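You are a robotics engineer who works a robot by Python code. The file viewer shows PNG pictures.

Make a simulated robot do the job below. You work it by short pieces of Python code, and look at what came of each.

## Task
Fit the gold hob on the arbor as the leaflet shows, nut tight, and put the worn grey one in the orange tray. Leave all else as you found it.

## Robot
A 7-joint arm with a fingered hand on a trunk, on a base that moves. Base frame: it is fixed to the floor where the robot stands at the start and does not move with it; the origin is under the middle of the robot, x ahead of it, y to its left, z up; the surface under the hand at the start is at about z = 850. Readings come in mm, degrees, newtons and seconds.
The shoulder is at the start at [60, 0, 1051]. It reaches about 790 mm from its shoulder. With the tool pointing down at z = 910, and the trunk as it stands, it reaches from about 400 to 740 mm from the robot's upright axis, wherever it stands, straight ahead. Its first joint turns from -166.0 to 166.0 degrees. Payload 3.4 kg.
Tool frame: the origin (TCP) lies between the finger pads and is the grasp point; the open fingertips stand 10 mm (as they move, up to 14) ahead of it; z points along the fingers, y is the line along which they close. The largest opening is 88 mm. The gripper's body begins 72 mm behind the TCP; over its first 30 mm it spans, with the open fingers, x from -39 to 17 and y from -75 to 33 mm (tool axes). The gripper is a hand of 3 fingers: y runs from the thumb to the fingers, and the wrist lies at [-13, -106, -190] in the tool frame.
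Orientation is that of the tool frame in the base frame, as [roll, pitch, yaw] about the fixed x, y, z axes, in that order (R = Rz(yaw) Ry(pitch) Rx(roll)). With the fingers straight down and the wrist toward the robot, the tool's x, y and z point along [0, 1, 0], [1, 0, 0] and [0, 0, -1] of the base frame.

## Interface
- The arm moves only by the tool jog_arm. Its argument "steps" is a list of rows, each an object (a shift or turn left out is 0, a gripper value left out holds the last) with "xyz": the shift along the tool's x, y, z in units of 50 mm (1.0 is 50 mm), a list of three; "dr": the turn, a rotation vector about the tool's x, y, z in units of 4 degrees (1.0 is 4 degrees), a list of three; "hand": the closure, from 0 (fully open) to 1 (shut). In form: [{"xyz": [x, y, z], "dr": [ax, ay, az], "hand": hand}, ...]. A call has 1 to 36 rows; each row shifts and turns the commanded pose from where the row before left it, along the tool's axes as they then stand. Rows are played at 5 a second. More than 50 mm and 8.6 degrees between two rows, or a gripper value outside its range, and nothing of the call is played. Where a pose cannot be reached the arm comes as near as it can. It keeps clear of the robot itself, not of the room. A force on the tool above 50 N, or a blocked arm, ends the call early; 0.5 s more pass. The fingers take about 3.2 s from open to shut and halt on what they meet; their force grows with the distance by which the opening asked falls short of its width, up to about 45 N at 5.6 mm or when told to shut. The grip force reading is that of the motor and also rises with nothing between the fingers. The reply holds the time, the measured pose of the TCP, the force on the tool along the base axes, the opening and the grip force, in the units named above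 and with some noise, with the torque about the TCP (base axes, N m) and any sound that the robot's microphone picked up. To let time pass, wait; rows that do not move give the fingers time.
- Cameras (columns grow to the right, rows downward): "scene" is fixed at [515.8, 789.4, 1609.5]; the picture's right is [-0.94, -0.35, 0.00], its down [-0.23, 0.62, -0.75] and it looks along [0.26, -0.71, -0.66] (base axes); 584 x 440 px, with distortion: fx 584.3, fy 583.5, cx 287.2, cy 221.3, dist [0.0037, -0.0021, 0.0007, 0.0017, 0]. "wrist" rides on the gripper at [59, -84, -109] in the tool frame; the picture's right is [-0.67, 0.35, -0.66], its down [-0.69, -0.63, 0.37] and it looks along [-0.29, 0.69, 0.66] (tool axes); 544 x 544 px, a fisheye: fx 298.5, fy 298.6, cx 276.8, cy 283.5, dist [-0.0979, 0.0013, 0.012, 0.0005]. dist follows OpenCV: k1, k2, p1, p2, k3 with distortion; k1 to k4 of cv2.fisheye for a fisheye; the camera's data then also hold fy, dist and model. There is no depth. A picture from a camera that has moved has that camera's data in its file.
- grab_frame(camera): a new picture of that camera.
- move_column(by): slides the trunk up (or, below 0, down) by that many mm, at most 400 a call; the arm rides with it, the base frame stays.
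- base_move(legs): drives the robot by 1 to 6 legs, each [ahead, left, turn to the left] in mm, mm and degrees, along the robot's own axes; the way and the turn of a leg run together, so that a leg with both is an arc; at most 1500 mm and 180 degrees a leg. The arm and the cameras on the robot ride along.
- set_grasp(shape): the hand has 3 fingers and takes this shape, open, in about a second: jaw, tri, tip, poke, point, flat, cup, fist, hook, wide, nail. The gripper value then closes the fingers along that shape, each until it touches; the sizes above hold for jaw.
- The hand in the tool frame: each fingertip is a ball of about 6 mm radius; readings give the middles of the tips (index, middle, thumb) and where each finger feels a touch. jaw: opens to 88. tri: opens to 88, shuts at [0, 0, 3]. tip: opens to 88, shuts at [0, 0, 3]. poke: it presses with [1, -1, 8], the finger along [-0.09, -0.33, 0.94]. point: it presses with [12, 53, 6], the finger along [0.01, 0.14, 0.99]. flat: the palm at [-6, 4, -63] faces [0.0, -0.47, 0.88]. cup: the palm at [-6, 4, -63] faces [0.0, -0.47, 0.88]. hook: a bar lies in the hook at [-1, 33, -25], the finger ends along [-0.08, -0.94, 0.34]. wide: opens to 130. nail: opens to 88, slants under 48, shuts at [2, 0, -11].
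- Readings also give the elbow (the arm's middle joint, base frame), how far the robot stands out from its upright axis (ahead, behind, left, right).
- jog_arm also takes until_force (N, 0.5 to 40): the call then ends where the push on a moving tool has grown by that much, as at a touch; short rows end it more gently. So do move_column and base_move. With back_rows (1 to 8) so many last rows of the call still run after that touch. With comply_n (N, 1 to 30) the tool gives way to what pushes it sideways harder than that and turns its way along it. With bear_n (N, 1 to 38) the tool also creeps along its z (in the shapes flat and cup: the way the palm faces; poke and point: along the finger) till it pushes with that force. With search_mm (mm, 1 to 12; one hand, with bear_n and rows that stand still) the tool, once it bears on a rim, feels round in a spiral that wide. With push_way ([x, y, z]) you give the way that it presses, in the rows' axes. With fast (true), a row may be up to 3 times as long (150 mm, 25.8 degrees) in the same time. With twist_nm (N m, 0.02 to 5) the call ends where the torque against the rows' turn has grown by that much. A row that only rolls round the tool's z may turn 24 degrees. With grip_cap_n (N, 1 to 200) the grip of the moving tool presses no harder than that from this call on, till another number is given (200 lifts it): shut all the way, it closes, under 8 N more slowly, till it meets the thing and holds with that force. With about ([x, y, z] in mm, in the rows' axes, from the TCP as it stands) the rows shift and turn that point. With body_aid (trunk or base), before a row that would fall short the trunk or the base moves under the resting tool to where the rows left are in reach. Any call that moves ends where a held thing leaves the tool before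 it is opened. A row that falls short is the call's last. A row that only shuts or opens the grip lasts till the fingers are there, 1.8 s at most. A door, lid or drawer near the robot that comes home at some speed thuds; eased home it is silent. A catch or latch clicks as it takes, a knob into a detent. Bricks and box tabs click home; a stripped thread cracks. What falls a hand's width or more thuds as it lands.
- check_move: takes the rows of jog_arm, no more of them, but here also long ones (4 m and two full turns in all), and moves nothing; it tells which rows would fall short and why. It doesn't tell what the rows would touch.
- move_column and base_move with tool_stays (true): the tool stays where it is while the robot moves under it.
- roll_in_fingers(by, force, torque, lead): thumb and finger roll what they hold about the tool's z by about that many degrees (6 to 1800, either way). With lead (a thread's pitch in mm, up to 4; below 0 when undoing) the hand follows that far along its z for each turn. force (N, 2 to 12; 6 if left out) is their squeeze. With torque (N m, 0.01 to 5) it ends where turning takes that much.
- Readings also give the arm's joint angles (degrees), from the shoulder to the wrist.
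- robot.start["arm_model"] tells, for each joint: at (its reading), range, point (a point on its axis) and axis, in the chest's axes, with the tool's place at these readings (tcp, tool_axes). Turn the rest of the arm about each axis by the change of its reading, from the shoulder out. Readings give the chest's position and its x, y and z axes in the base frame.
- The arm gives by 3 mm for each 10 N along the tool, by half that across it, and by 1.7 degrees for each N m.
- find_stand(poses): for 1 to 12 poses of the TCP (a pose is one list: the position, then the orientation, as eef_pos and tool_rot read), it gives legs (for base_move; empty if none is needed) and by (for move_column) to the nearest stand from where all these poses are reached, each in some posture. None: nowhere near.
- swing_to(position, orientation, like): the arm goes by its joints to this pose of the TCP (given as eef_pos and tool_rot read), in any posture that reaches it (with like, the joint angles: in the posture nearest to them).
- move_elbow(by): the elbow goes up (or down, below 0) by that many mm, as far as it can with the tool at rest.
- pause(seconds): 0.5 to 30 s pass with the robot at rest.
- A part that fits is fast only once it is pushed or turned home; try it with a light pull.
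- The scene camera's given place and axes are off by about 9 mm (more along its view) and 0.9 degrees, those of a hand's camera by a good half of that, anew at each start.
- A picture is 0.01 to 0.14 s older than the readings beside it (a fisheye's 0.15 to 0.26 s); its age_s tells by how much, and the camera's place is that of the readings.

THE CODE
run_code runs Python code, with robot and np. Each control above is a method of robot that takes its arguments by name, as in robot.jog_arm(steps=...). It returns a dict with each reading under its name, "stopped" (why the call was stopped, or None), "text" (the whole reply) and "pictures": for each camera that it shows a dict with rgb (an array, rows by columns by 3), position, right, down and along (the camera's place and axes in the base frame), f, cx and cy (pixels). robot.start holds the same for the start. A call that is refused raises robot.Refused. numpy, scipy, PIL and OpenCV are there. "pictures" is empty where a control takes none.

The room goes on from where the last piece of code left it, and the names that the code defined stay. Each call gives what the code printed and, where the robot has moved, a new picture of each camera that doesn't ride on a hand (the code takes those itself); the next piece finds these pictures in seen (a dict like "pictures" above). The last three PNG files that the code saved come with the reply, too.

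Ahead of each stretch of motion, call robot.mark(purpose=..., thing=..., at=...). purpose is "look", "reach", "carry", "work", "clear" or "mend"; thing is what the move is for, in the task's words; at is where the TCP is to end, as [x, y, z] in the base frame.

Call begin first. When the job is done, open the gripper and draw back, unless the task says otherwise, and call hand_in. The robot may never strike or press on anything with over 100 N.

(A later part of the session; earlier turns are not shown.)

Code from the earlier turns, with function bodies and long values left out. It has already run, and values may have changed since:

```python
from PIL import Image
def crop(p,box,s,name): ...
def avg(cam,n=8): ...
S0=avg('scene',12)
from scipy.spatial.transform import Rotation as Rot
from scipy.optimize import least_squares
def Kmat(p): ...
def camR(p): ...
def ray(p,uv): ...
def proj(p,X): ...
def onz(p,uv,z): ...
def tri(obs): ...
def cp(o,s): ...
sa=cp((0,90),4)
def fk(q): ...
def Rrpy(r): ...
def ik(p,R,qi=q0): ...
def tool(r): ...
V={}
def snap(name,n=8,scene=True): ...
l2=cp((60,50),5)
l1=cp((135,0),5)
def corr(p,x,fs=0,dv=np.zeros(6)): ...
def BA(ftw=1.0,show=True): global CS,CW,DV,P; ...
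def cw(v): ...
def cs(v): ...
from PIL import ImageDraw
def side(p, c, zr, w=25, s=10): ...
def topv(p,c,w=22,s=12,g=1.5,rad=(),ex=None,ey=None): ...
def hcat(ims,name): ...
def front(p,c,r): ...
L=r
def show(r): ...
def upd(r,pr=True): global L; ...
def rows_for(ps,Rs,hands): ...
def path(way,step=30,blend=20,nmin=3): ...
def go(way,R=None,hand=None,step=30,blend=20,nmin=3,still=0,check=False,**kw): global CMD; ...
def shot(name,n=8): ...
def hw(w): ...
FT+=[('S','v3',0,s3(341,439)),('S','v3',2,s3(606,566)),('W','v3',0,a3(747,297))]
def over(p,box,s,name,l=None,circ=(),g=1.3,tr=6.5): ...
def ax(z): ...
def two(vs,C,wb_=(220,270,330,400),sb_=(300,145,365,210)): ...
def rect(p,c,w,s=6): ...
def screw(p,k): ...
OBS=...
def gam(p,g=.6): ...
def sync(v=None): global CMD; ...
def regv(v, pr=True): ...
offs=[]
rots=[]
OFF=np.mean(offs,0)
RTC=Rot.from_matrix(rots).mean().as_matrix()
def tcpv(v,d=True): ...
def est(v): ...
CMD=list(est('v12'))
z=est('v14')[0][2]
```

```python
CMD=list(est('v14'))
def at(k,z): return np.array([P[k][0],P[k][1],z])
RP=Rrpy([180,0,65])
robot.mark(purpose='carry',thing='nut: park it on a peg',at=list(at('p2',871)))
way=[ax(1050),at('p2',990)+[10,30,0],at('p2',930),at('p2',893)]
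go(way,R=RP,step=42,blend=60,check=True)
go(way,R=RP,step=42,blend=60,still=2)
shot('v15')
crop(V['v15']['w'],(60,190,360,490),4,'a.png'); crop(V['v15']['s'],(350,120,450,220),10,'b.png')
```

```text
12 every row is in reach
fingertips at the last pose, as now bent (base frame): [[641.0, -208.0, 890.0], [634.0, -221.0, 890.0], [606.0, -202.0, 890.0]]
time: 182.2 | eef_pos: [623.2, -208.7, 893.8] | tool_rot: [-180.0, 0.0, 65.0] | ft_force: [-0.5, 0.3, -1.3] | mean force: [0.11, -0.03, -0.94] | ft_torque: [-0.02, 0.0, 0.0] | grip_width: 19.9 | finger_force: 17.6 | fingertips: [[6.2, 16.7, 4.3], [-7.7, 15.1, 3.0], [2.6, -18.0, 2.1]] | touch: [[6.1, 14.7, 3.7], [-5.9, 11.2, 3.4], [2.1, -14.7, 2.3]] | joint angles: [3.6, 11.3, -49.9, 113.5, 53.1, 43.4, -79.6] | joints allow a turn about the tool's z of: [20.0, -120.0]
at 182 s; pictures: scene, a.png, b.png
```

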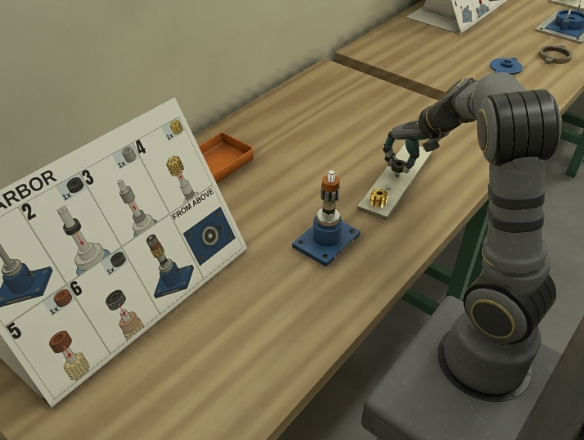

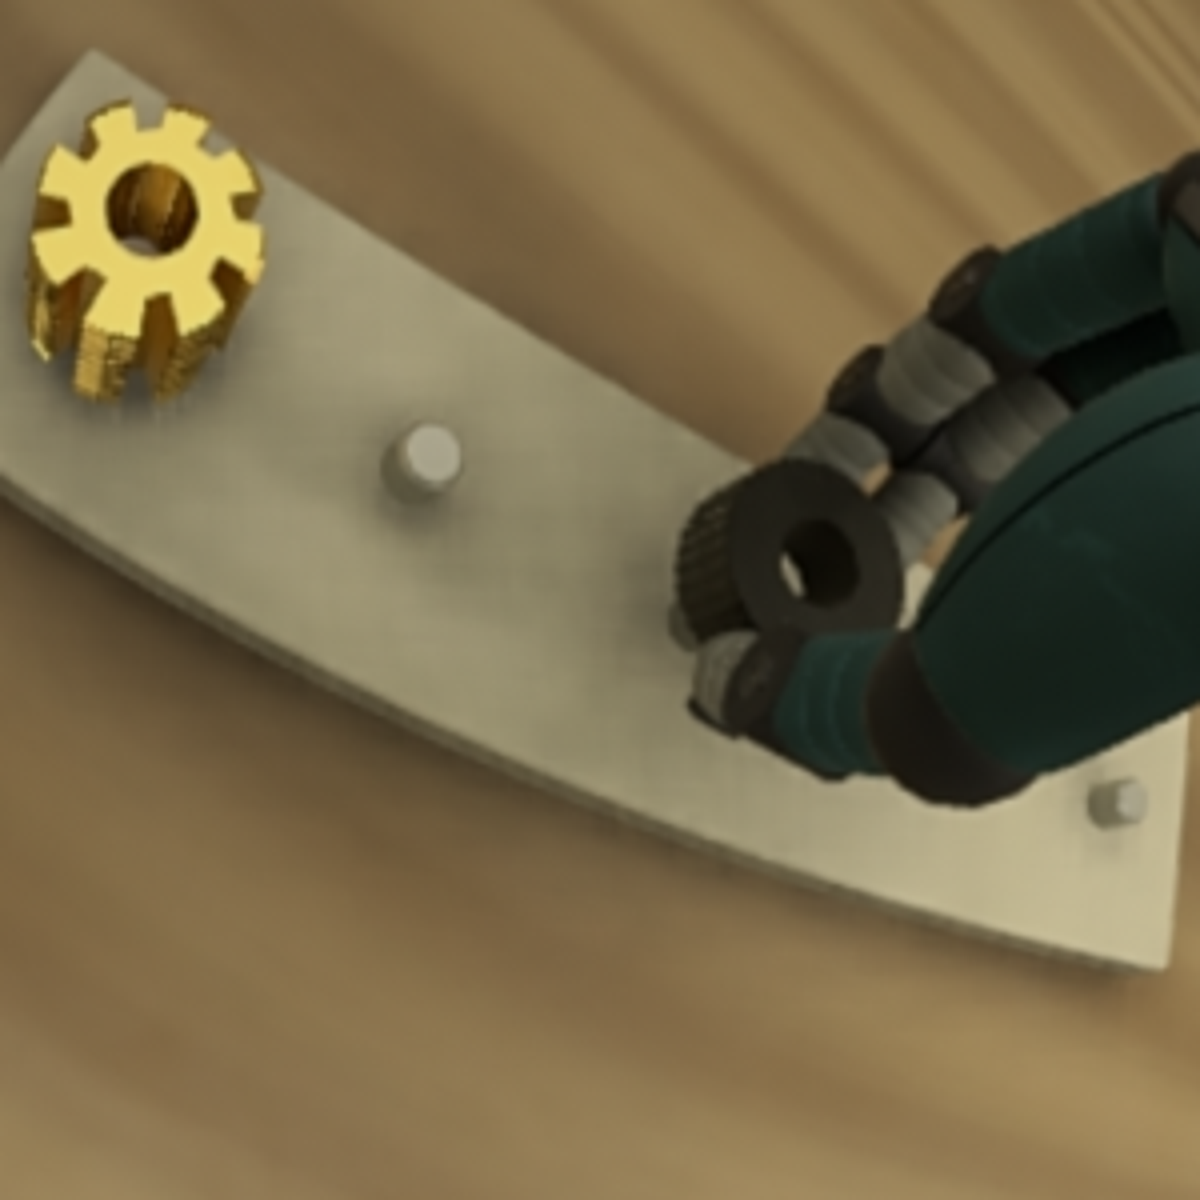

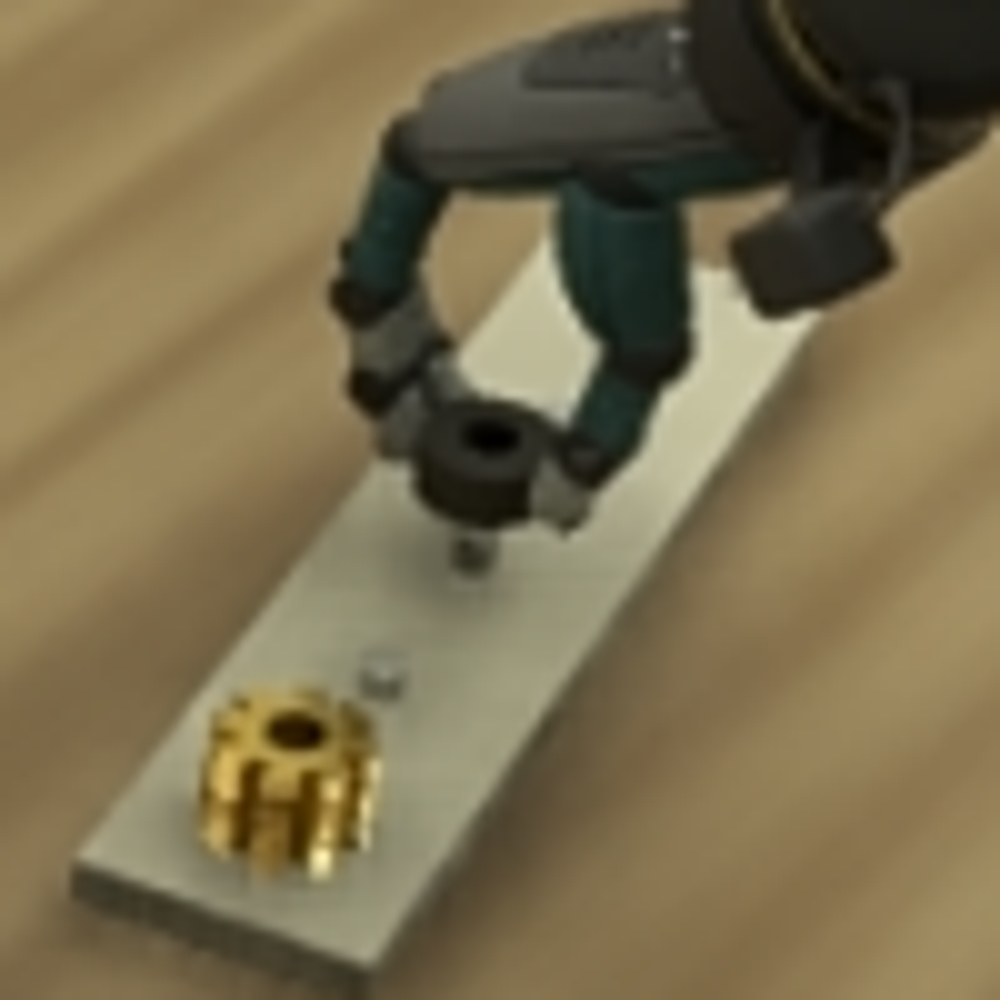

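```python
from scipy.ndimage import map_coordinates
a15=cp((60,190),4)
OBS+=[('v15','gold',a15(153,209)),('v15','p1',a15(433,456)),('v15','p4',a15(1131,801)),('v15','bc1',a15(92,47)),('v15','bc3',a15(1167,969))]
import inspect
def BA(show=True):
    global CW,CS,P
    names=sorted({o[1] for o in OBS}); views=sorted({o[0] for o in OBS}-{'S'})
    X0=[P[n] if n in P else tri([(S0 if v=='S' else V[v]['w'],uv) for v,k,uv in OBS if k==n])[0] for n in names]
    x0=np.r_[CW,CS,np.zeros(6*len(views)),np.ravel(X0)]
    G={v:([k for w,k,uv in OBS if w==v],np.array([uv for w,k,uv in OBS if w==v])) for v in views+['S']}
    def un(x):
        dv={v:x[14+6*i:20+6*i] for i,v in enumerate(views)}
        C={v:corr(V[v]['w'],x[:6],x[6],dv[v]) for v in views}; C['S']=corr(S0,x[7:13],x[13])
        return C,dict(zip(names,x[14+6*len(views):].reshape(-1,3))),dv
    def f(x):
        C,P,dv=un(x); r=[]; T={}
        for v,(ks,uv) in G.items(): r+=list(((proj(C[v],[P[k] for k in ks])-uv)/.25).ravel())
        for v in views:
            w=V[v]['w']; R=Rot.from_rotvec(np.radians(dv[v][3:])).as_matrix()@camR(w)@RTC.T; T[v]=(w['position']+dv[v][:3]-R@OFF,R)
        for c,v,i,uv in FT:
            p,R=T[v]; X=p+R@np.array(V[v]['last']['fingertips'][i])
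            r+=list((proj(C['S'] if c=='S' else C[v],X)[0]-uv)/(.6 if c=='S' else 1.5))
        r+=list(x[:14]/[5,5,7,.5,.5,.5,.2,7,7,10,.9,.9,.9,.2])
        for v in views:
            p,R=tool(V[v]['last'])
            r+=list(dv[v]/[.5,.5,.5,.08,.08,.08])+list((T[v][0]-p)/.5)+list(np.degrees(Rot.from_matrix(T[v][1]@R.T).as_rotvec())/.08)
        for g in (['h1','h2','h3','h4'],['p1','p2','p3','p4'],['bc1','bc2','bc3','bc4']):
            z=np.array([P[k][2] for k in g]); r+=list((z-z.mean())/.15)
        r+=list((P['p1']+P['p3']-2*P['p2'])[:2]/.05)+list((P['p2']+P['p4']-2*P['p3'])[:2]/.05)
        r+=list((np.mean([P[k][:2] for k in ['h1','h2','h3','h4']],0)-P['top'][:2])/.15)
        r+=[(P['leafBL'][2]-P['leafBR'][2])/.5]
        return np.array(r)
    s=least_squares(f,x0,loss='soft_l1',f_scale=2,max_nfev=15); C,P,dv=un(s.x); DV.update(dv); CW=s.x[:7]; CS=s.x[7:14]
    print('CW',CW,'CS',CS,'rms',np.sqrt(np.mean(s.fun[:2*len(OBS)]**2))*.25)
    if show:
        for k in ['top','gold','p1','p2','bc1']: print(k,P[k])
BA(); A=P['top'].copy()
def cylpts(x,p,ro,ri,hh,parts):
    R=Rot.from_rotvec(np.radians([x[3],x[4],0])).as_matrix(); an=np.radians(np.arange(0,360,5))
    U=np.c_[np.cos(an),np.sin(an),0*an]@R.T; Tn=np.c_[-np.sin(an),np.cos(an),0*an]@R.T; c=x[:3]; z=R[:,2]
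    d=p['position']-c; d=R.T@d; ph=np.arctan2(d[1],d[0]); al=np.arccos(min(1,ro/np.hypot(*d[:2])))
    X=[];T=[]
    if 't' in parts: X.append(c+ro*U);T.append(Tn)
    if 'i' in parts: X.append(c+ri*U);T.append(Tn)
    if 'b' in parts:
        a=ph+np.linspace(-al,al,30); X.append(c-hh*z+ro*np.c_[np.cos(a),np.sin(a),0*a]@R.T);T.append(np.c_[-np.sin(a),np.cos(a),0*a]@R.T)
    if 's' in parts:
        for a in (ph-al,ph+al): X.append(c+ro*R@[np.cos(a),np.sin(a),0]-np.linspace(0,hh,8)[:,None]*z);T.append(np.tile(z,(8,1)))
    return np.vstack(X),np.vstack(T)
def fitcyl(ps,c,ro,ri,hh,parts='tibs',sig=(5,5,1.,5,5,.01,.3),name=None,tilt=(0,0)):
    x0=np.r_[c,tilt,ro,ri]; x=x0.copy()
    for it,rg in enumerate([2.0,1.5,1.0,.8,.7]):
        D=[]
        for p in ps:
            X,T=cylpts(x,p,x[5],x[6],hh,parts); uv=proj(p,X); t=proj(p,X+.05*T)-uv; t/=np.linalg.norm(t,axis=1)[:,None]; n=np.c_[-t[:,1],t[:,0]]
            sc=p['f']/np.linalg.norm(p['position']-x[:3]); w=max(rg*sc,1.2); s=np.linspace(-w,w,41); Q=uv[:,None]+s[None,:,None]*n[:,None]
            I=np.stack([map_coordinates(p['rgb'][...,k],[Q[...,1],Q[...,0]],order=3) for k in range(3)],-1)
            g=np.linalg.norm(np.gradient(I,s,axis=1),axis=2); j=g.argmax(1); gm=g.max(1); ok=(j>0)&(j<40)&(gm>2.5)
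            D.append((uv+s[j][:,None]*n,n,ok,np.minimum(gm/8,1)))
        def f(y):
            r=[(((proj(p,cylpts(y,p,y[5],y[6],hh,parts)[0])-e)*n).sum(1)*w)[ok]/.4 for p,(e,n,ok,w) in zip(ps,D)]
            r=np.concatenate(r); return np.r_[np.sign(r)*np.sqrt(np.log1p(r*r))*.6,(y-x0)/sig]
        x=least_squares(f,x).x
    if name:
        ims=[]
        for p in ps:
            sc=p['f']/np.linalg.norm(p['position']-x[:3]); w=int(32*sc); u,v=proj(p,x[:3]-[0,0,hh/2])[0].astype(int); s=int(380/w); box=(u-w,v-w,u+w,v+w)
            im=Image.fromarray((255*(np.clip(p['rgb'],0,255)/255)**.65).astype(np.uint8)).crop(box).resize((2*w*s,2*w*s),Image.BICUBIC); dr=ImageDraw.Draw(im)
            for a,b in (proj(p,cylpts(x,p,x[5],x[6],hh,'tibs')[0])+.5-box[:2])*s: dr.ellipse([a-1,b-1,a+1,b+1],fill='cyan')
            ims.append(im)
        hcat(ims,name)
    return x
for v in ('v7','v8','v12','v13'):
    regv(v,False); print(v,fitcyl([cw(v),cs(v)],ax(1018.7),14.5,5.2,12,sig=(5,5,1,5,5,.3,.3)),est(v)[0])
regv('v14',False)
for v in ('v14','v15'):
    p=est(v)[0]; print(v,fitcyl([cw(v),cs(v)],p+[0,0,3.7],14.5,5.2,12,sig=(5,5,1,5,5,.3,.3),name='a.png'),p)
```

```text
CW [  5.11  -0.91 -10.57  -0.38  -0.01   0.44  -0.01] CS [ 1.42 -2.74 -6.83 -0.89  0.55 -0.14 -0.04] rms 0.21798364477457127
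top [ 708.49   20.56 1015.24]
gold [ 641.91 -110.54  886.87]
p1 [ 633.27 -159.8   869.99]
p2 [ 624.49 -208.86  869.99]
bc1 [678.27 -87.32 861.33]
v7 [ 708.56   20.74 1016.88   -6.71   -4.73   14.64    4.13] [ 708.     21.18 1017.81]
v8 [ 709.27   19.95 1017.85   -0.19    0.31   14.68    6.09] [ 707.86   19.32 1015.4 ]
v12 [ 708.58   21.61 1018.91   -2.37   -0.58   14.65    5.46] [ 709.07   21.47 1015.56]
v13 [ 708.35   21.21 1017.42   -6.4    -1.39   14.98    4.29] [ 707.7    19.25 1014.98]
v14 [ 707.92   19.61 1031.39    0.12    0.52   14.77    6.08] [ 708.09   18.66 1027.62]
v15 [ 624.24 -205.39  897.92   -0.3     1.37   14.67    6.06] [ 623.23 -208.33  893.4 ]
at 182 s; pictures: a.png
```

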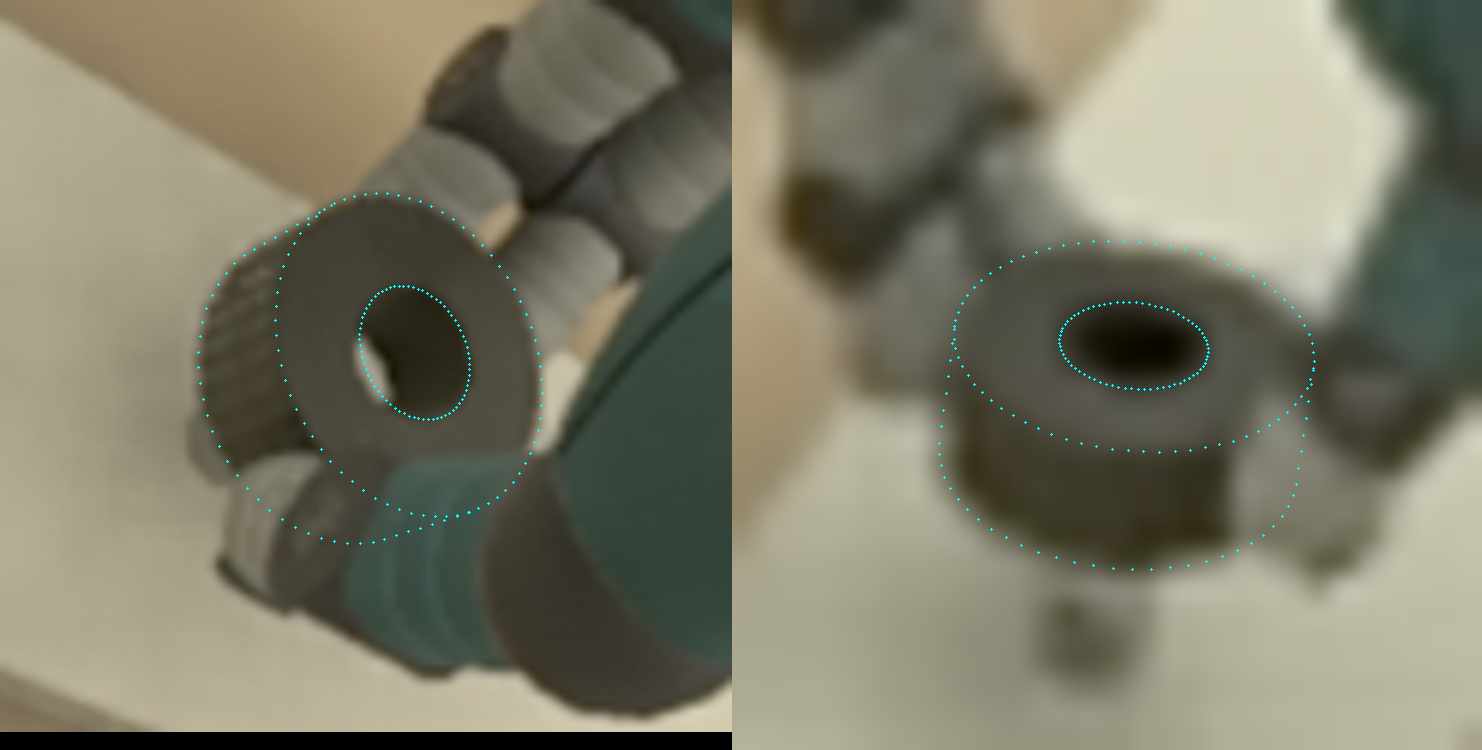

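```python
CMD=list(est('v15')); t=CMD[0]+[0.3,-3.2,0]
go([[t[0],t[1],884],[t[0],t[1],868]],R=RP,step=5,blend=3,until_force=3,still=1)
shot('v16')
def regp(v,obs):
    f=lambda d:np.r_[np.ravel([(proj(corr(V[v]['w'],CW[:6],CW[6],d),P[k])[0]-uv)/.2 for k,uv in obs]),d/[.5,.5,.5,.06,.06,.06]]
    DV[v]=least_squares(f,np.zeros(6)).x
def disc(v,k,r):
    x=fitcyl([cw(v)],P[k],r,r,1,parts='t',sig=(5,5,.01,.01,.01,.3,.01)); return tuple(proj(cw(v),x[:3])[0])
regp('v16',[('gold',disc('v16','gold',6.3)),('p1',disc('v16','p1',4.2))])
p=est('v16')[0]; print(fitcyl([cw('v16'),cs('v16')],p+[1,3,4.3],14.65,6.07,12,name='a.png'),p)
```

```text
time: 184.4 | eef_pos: [624.9, -211.5, 872.5] | tool_rot: [-180.0, 0.0, 65.0] | ft_force: [0.7, -1.3, 0.9] | ft_torque: [0.01, -0.04, -0.04] | grip_width: 19.0 | finger_force: 21.4 | fingertips: [[7.8, 16.4, 4.2], [-7.6, 15.6, 3.3], [-1.6, -18.0, 1.1]] | touch: [[7.5, 14.4, 4.6], [-7.4, 12.7, 3.0], [0.0, -14.6, 2.4]] | joint angles: [6.3, 14.5, -47.8, 114.5, 58.9, 42.5, -85.1] | joints allow a turn about the tool's z of: [20.0, -140.0] | stopped in row 8: the force on the tool changed by as much as was asked; the commanded pose now lies on the row's line, as far along as the tool got
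[ 624.12 -208.95  876.47    0.4     1.24   14.65    6.19] [ 624.04 -210.97  872.23]
at 184 s; pictures: scene, a.png
```

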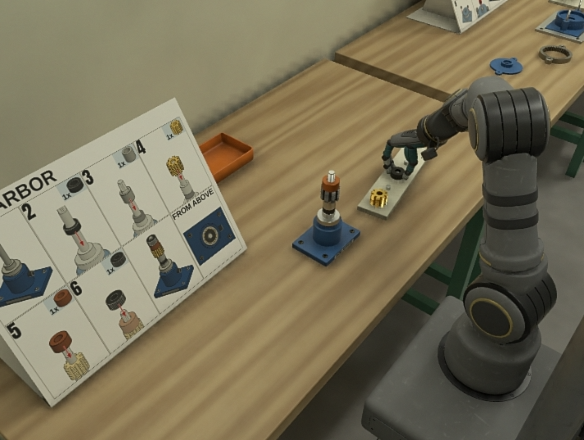

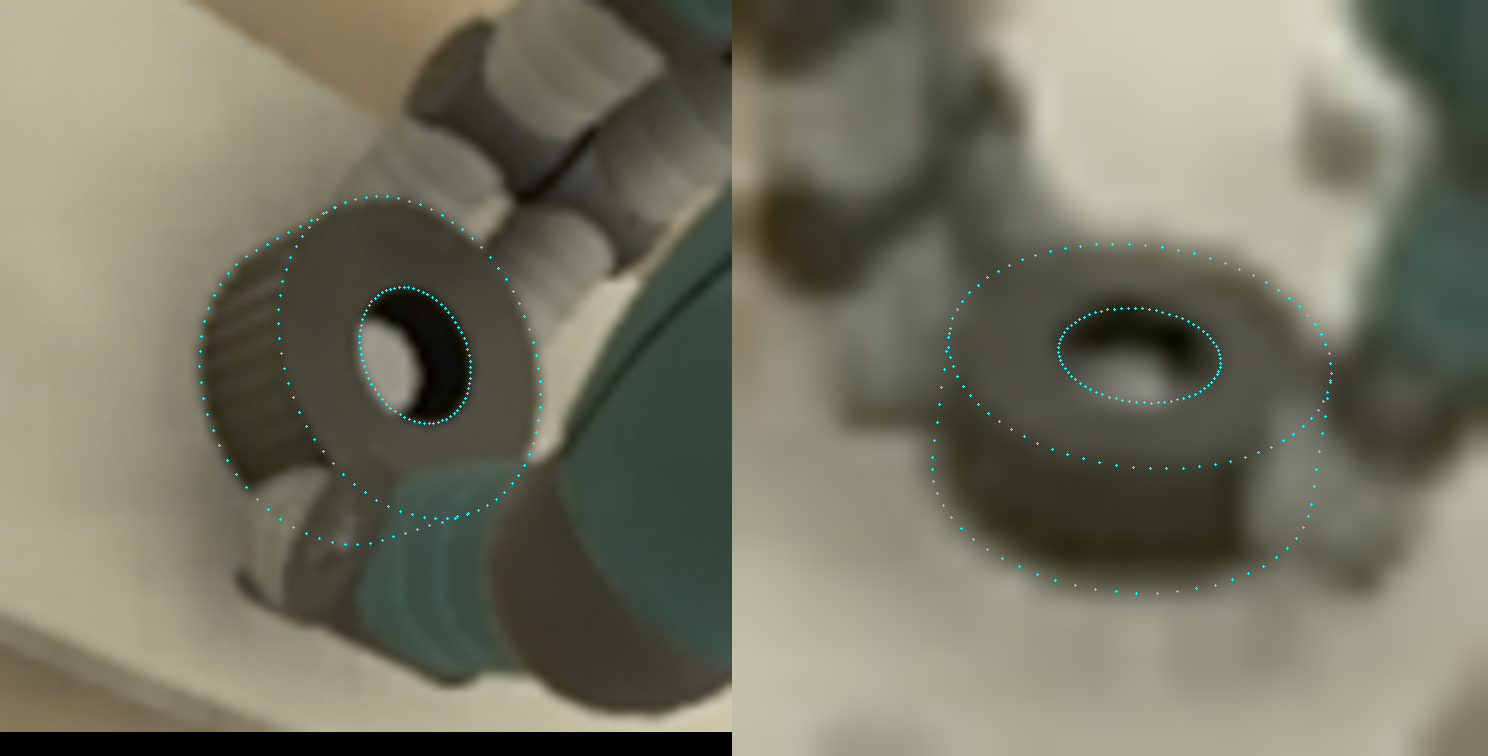

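```python
CMD=list(est('v16')); t=CMD[0].copy()
robot.mark(purpose='clear',thing='nut on its peg',at=list(t+[0,0,1]))
go([t+[0,0,1]],R=RP,hand=hw(42),nmin=4)
robot.mark(purpose='reach',thing='brown spacer on the arbor',at=list(ax(995.5)))
RA=Rrpy([180,0,55])
way=[[t[0],t[1],950],at('p2',1040)+[25,70,0],ax(1065),ax(1032)]
go(way,R=RA,step=42,blend=60,still=1)
shot('v17'); regv('v17'); print(est('v17')[0])
two(['v17'],[(A,4.8),(ax(999.5),14.5),(ax(983),14.5)],wb_=(190,270,330,400),sb_=(300,135,420,210))
```

```text
time: 186.5 | eef_pos: [625.2, -211.6, 873.0] | tool_rot: [-179.9, 0.0, 65.0] | ft_force: [0.5, -0.1, 0.1] | ft_torque: [-0.02, 0.0, 0.02] | grip_width: 42.6 | finger_force: 0.0 | fingertips: [[5.8, 26.7, 2.9], [-6.6, 26.3, 3.0], [-0.2, -28.5, 3.0]] | joint angles: [6.2, 14.6, -47.9, 114.4, 58.7, 42.5, -84.8] | joints allow a turn about the tool's z of: [20.0, -140.0]
time: 189.8 | eef_pos: [708.7, 20.8, 1032.5] | tool_rot: [179.8, -0.3, 55.1] | ft_force: [0.7, -0.3, 0.7] | ft_torque: [0.02, -0.01, 0.02] | grip_width: 42.6 | finger_force: 0.1 | fingertips: [[5.8, 26.7, 2.9], [-6.6, 26.3, 3.0], [-0.2, -28.5, 3.0]] | joint angles: [1.3, -24.7, -0.5, 119.1, -11.6, 49.8, 19.5] | joints allow a turn about the tool's z of: [110.0, -130.0]
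v17 ['h1', 'h2', 'h3'] [-0.21 -0.54  1.09 -0.03  0.    0.  ] tcp [ 708.49   20.26 1033.59]
[ 708.75   20.43 1032.9 ]
at 190 s; pictures: scene, a.png, b.png
```

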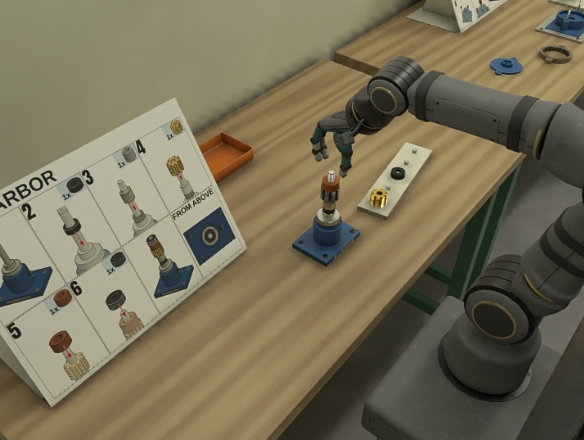

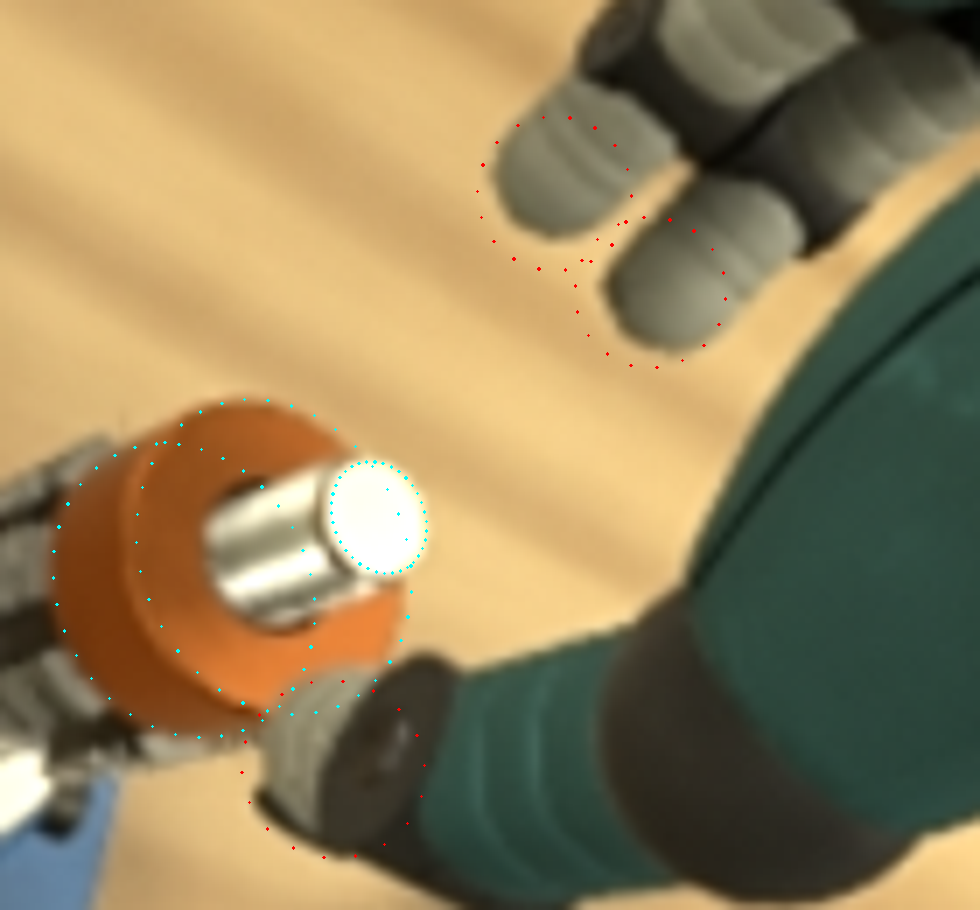

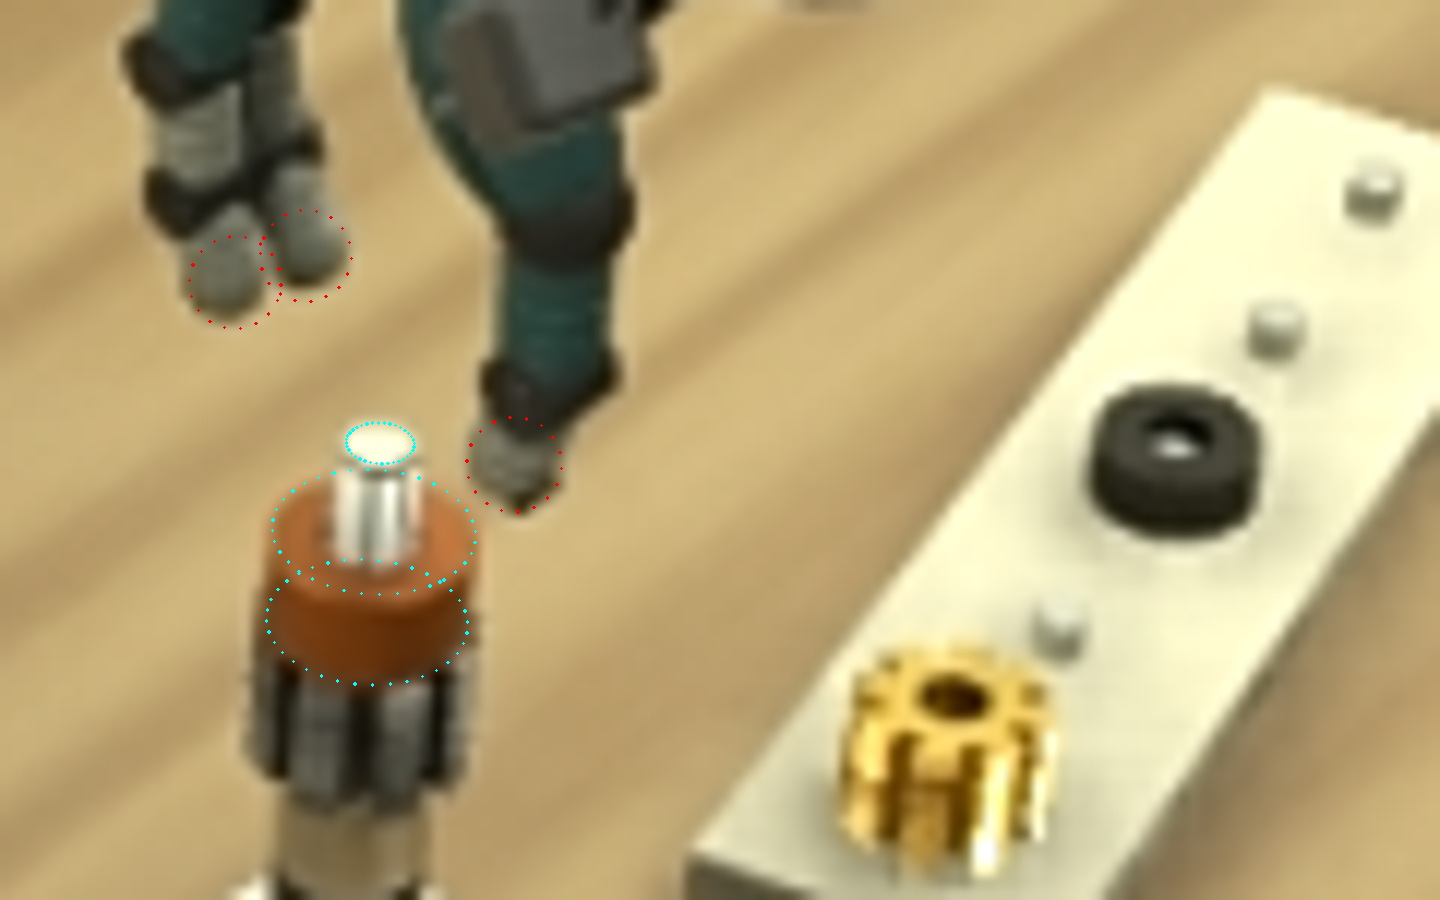

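```python
G=np.array([1.3,-0.4,0])
def tc(p,R): return np.array(p)-R@G
CMD=list(est('v17'))
go([tc(ax(995.5),RA)],R=RA,step=12)
go([CMD[0]],hand=1,nmin=3,grip_cap_n=25)
shot('v18'); regv('v18'); print(est('v18')[0])
if L['finger_force']>10 and np.linalg.norm(L['mean force'][:2])<3:
    robot.mark(purpose='work',thing='brown spacer: draw it off the arbor',at=list(ax(1034)))
    RB=Rrpy([180,0,90])
    go([tc(ax(1034),RB)],R=RB,nmin=14,until_force=7)
    shot('v19'); regv('v19'); p=est('v19')[0]
    print(fitcyl([cw('v19'),cs('v19')],p+CMD[1]@G+[0,0,4],14.5,6.5,16,name='a.png',sig=(5,5,1,5,5,.3,.3)),p)
```

```text
time: 191.2 | eef_pos: [707.8, 18.2, 993.8] | tool_rot: [-180.0, 0.2, 55.0] | ft_force: [-0.4, -0.1, -0.3] | ft_torque: [-0.01, -0.02, 0.03] | grip_width: 42.6 | finger_force: 0.1 | fingertips: [[5.8, 26.7, 2.9], [-6.6, 26.3, 3.0], [-0.2, -28.5, 3.0]] | joint angles: [2.1, -24.2, 0.0, 125.7, -12.9, 43.2, 21.0] | joints allow a turn about the tool's z of: [130.0, -140.0]
time: 192.9 | eef_pos: [707.3, 18.5, 993.6] | tool_rot: [179.9, 0.2, 55.0] | ft_force: [-1.3, 0.4, 0.5] | mean force: [-0.42, 0.17, -0.02] | ft_torque: [0.0, -0.04, 0.01] | grip_width: 17.9 | finger_force: 25.1 | fingertips: [[7.7, 16.9, 3.3], [-8.9, 14.9, 3.3], [-0.4, -18.6, 2.1]] | touch: [[6.9, 14.1, 3.1], [-6.5, 11.4, 4.3], [0.0, -14.2, 2.8]] | joint angles: [2.1, -24.2, 0.0, 125.8, -12.9, 43.1, 21.0] | joints allow a turn about the tool's z of: [130.0, -140.0]
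v18 ['h1', 'h2', 'h3'] [-0.26 -0.93  0.54 -0.03  0.01  0.  ] tcp [707.04  17.57 994.14]
[707.34  18.95 994.05]
time: 196.2 | eef_pos: [708.9, 18.8, 1032.2] | tool_rot: [-180.0, 0.3, 89.7] | ft_force: [0.8, -0.8, -0.9] | ft_torque: [0.03, 0.02, 0.02] | grip_width: 17.9 | finger_force: 24.6 | fingertips: [[6.9, 17.5, 3.4], [-5.8, 14.2, 3.6], [-0.4, -18.6, 2.1]] | touch: [[6.4, 13.6, 3.1], [-3.5, 12.6, 4.9], [-0.2, -14.5, 3.1]] | joint angles: [-17.8, -23.2, -25.6, 115.5, 7.6, 52.3, -30.1] | joints allow a turn about the tool's z of: [140.0, -90.0]
v19 ['h1', 'h2', 'h3', 'h4'] [-0.9  -0.68 -0.87 -0.01  0.03 -0.04] tcp [ 708.     18.12 1031.33]
[ 708.84   21.4  1036.77   -0.27   -0.63   14.51    6.36] [ 708.51   18.66 1032.73]
at 196 s; pictures: scene, a.png
```

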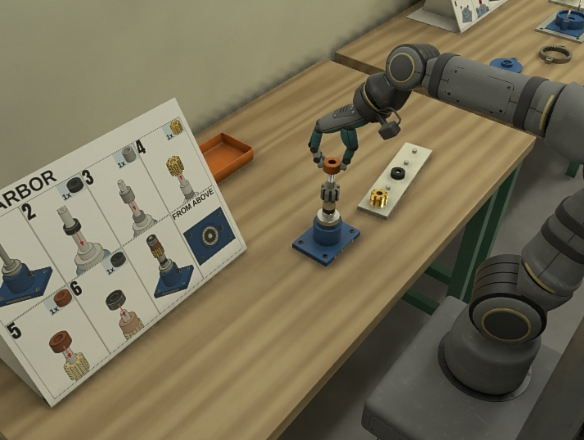

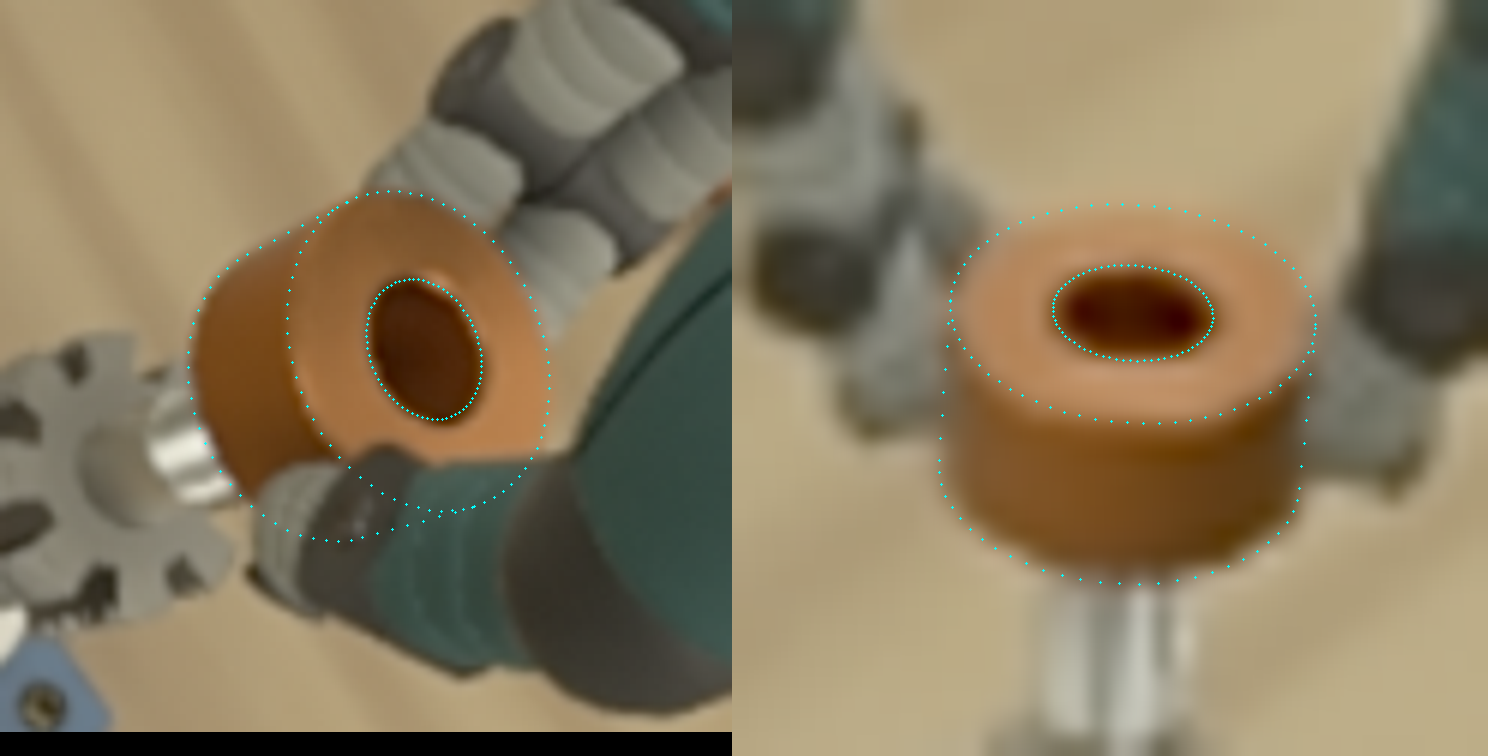

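```python
CMD=list(est('v19')); G=np.array([2.5,0,0])
robot.mark(purpose='carry',thing='brown spacer: park it on a peg',at=list(tc(at('p1',873),RP)))
way=[tc(ax(1056),RB),at('p1',1000)+[8,20,0],tc(at('p1',935),RP),tc(at('p1',893),RP)]
go(way,R=RP,step=38,blend=60,still=2)
shot('v20'); regp('v20',[('gold',disc('v20','gold',6.3))]); print(DV['v20'])
p=est('v20')[0]; x=fitcyl([cw('v20'),cs('v20')],p+CMD[1]@G+[0,0,4],14.5,6.4,15.5,name='a.png'); print(x,p,P['p1'])
over(cw('v20'),(120,220,350,460),4,'b.png',None,[(P['gold'],6.4),(P['p1'],4.3),(P['p3'],4.3),(P['p4'],4.3),(P['bc1'],.5),(P['bc2'],.5),(P['bc3'],.5)]);
```

```text
time: 199.0 | eef_pos: [632.9, -161.9, 893.0] | tool_rot: [-179.6, 0.1, 65.3] | ft_force: [0.5, 0.0, -0.6] | mean force: [0.52, -0.19, -1.06] | ft_torque: [0.01, -0.01, 0.02] | grip_width: 17.4 | finger_force: 24.7 | fingertips: [[6.8, 17.4, 4.1], [-6.3, 14.4, 3.1], [-0.4, -18.6, 2.1]] | touch: [[7.0, 14.0, 3.1], [-4.1, 13.8, 5.2], [-0.2, -15.2, 2.9]] | joint angles: [-17.8, -0.4, -62.9, 122.5, 40.2, 34.6, -67.9] | joints allow a turn about the tool's z of: [0.0, -160.0]
[ 0.48 -0.06  0.26 -0.   -0.02  0.  ]
[ 634.01 -159.45  897.99    2.05   -0.1    14.5     6.52] [ 633.12 -162.54  892.81] [ 633.27 -159.8   869.99]
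at 199 s; pictures: scene, a.png, b.png
```

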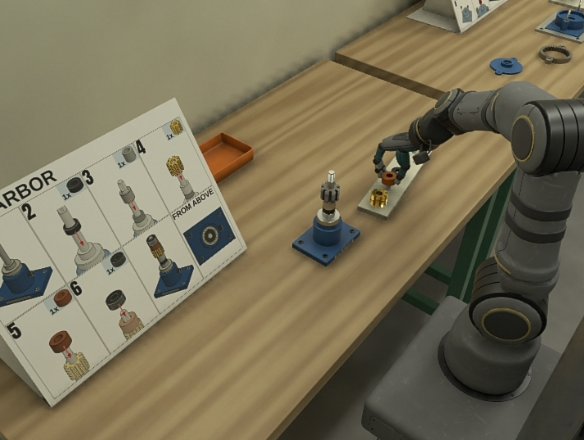

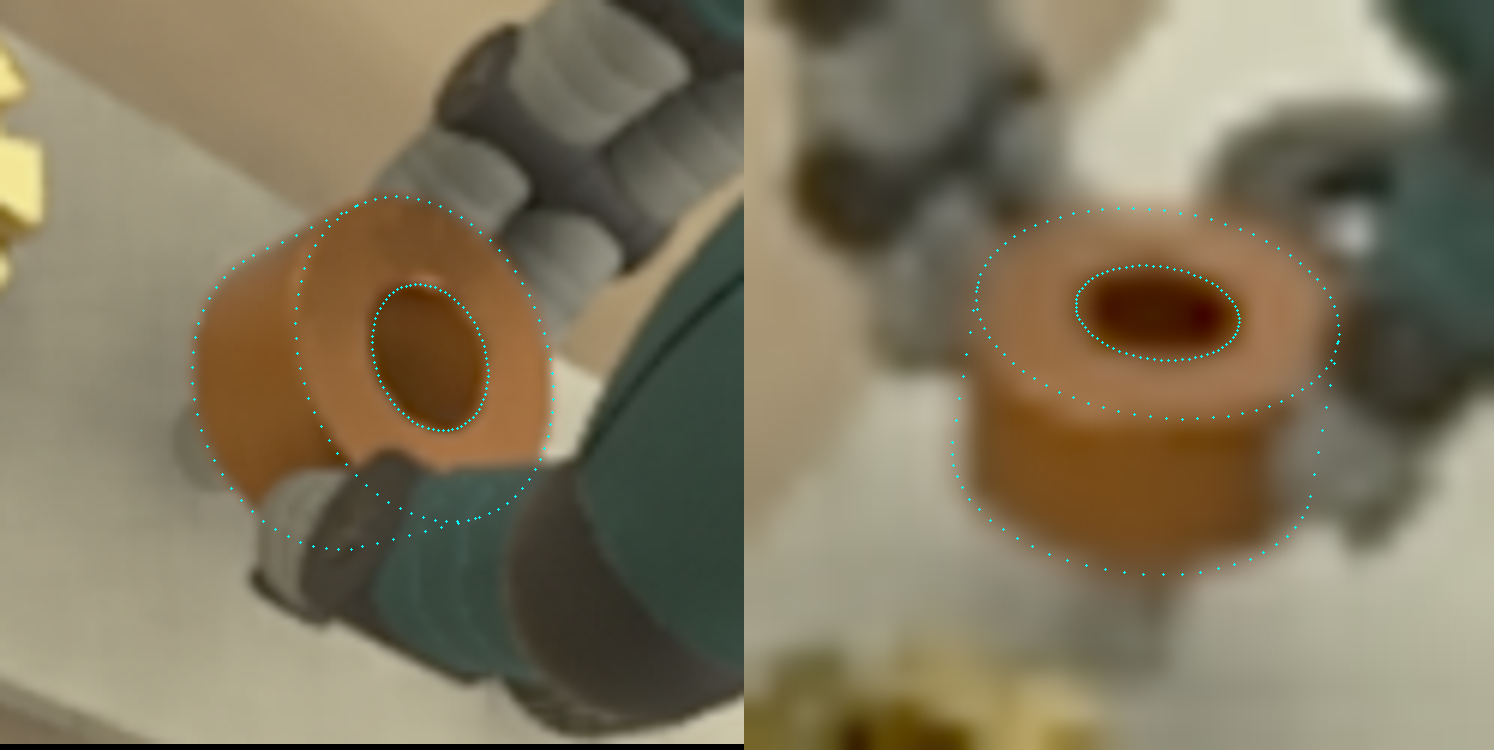

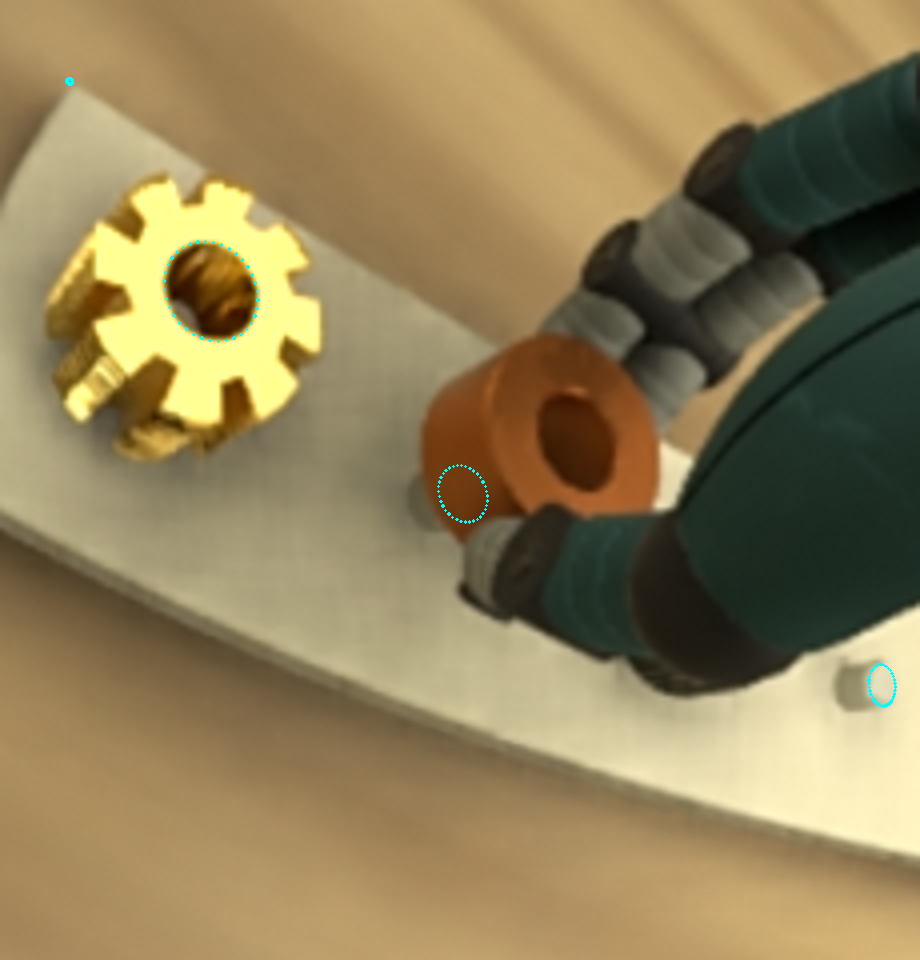

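```python
CMD=list(est('v20')); t=CMD[0]+[-0.6,-0.6,0]
go([[t[0],t[1],885],[t[0],t[1],870]],R=RP,step=5,blend=3,until_force=3,still=1)
shot('v21'); regp('v21',[('gold',disc('v21','gold',6.3))]); CMD=list(est('v21')); t=CMD[0].copy(); print(t)
if t[2]<875:
    robot.mark(purpose='clear',thing='brown spacer on its peg',at=list(t+[0,0,1]))
    go([t+[0,0,1]],R=RP,hand=hw(45),nmin=2)
    robot.mark(purpose='reach',thing='worn grey hob on the arbor',at=list(ax(978)))
    G=np.array([1.5,-0.3,0]); RA=Rrpy([180,0,50])
    way=[[t[0],t[1],950],at('p1',1040)+[22,50,0],tc(ax(1065),RA),tc(ax(1028),RA)]
    go(way,R=RA,step=40,blend=60,still=2)
    shot('v22'); regv('v22'); print(est('v22')[0])
    two(['v22'],[(A,4.8),(ax(983),16),(ax(957.5),16)],wb_=(170,270,330,400),sb_=(300,135,420,220))
wt=cp((0,0),2)
for nm,ob in {'NL':[(cw('v2'),l2(741,864)),(cw('v1'),l1(783,866))],'FL':[(cw('v2'),l2(888,731)),(cw('v1'),l1(882,858))],'NR':[(cw('v2'),l2(1048,1186)),(cs('v2'),sa(1012,230))],'FR':[(cw('v2'),l2(1156,1012)),(cs('v2'),sa(888,172))]}.items(): print(nm,tri(ob))
```

```text
time: 201.0 | eef_pos: [630.5, -162.9, 874.7] | tool_rot: [179.9, -0.2, 65.1] | ft_force: [-0.1, -0.1, -0.4] | ft_torque: [-0.01, -0.01, -0.03] | grip_width: 17.3 | finger_force: 25.2 | fingertips: [[7.6, 17.8, 4.1], [-6.3, 14.4, 3.1], [0.9, -18.6, 3.2]] | touch: [[7.9, 13.7, 3.0], [-2.8, 12.8, 4.9], [0.5, -15.1, 2.5]] | joint angles: [-15.6, 3.9, -62.7, 124.3, 51.3, 34.5, -78.2] | joints allow a turn about the tool's z of: [10.0, -170.0] | stopped in row 8: the force on the tool changed by as much as was asked; the commanded pose now lies on the row's line, as far along as the tool got
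[ 630.88 -162.78  874.38]
time: 202.1 | eef_pos: [630.6, -163.3, 875.2] | tool_rot: [179.9, -0.3, 65.1] | ft_force: [0.7, 0.2, 0.0] | ft_torque: [0.03, -0.04, 0.01] | grip_width: 37.5 | finger_force: 0.0 | fingertips: [[8.1, 26.9, 4.5], [-6.8, 25.9, 4.0], [0.7, -28.5, 4.4]] | joint angles: [-15.8, 3.7, -62.7, 124.3, 50.7, 34.5, -77.6] | joints allow a turn about the tool's z of: [10.0, -170.0]
time: 205.3 | eef_pos: [709.2, 20.1, 1027.8] | tool_rot: [-179.8, 0.2, 50.3] | ft_force: [-0.5, 0.4, 0.9] | mean force: [0.23, 0.36, -0.29] | ft_torque: [-0.02, -0.01, 0.01] | grip_width: 45.5 | finger_force: 0.1 | fingertips: [[7.0, 27.9, 3.9], [-7.4, 28.8, 4.6], [0.4, -28.1, 2.7]] | joint angles: [0.8, -23.8, 0.8, 119.1, -16.0, 51.1, 27.6] | joints allow a turn about the tool's z of: [110.0, -130.0]
v22 ['h1', 'h2', 'h3'] [-0.2  -0.22  0.49 -0.01  0.01  0.  ] tcp [ 709.     19.88 1028.29]
[ 708.73   19.64 1028.7 ]
NL (array([981.9 , -44.6 , 881.91]), [np.float64(0.5456551792494414), np.float64(0.5456551792494592)])
FL (array([1073.  ,  -77.45,  881.25]), [np.float64(0.9702559250077254), np.float64(0.9702559250077227)])
NR (array([ 934.74, -168.98,  885.12]), [np.float64(1.3885048436749168), np.float64(1.3885048436747016)])
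FR (array([1025.41, -202.88,  882.75]), [np.float64(0.8098445188475137), np.float64(0.8098445188475999)])
at 205 s; pictures: scene, a.png, b.png
```

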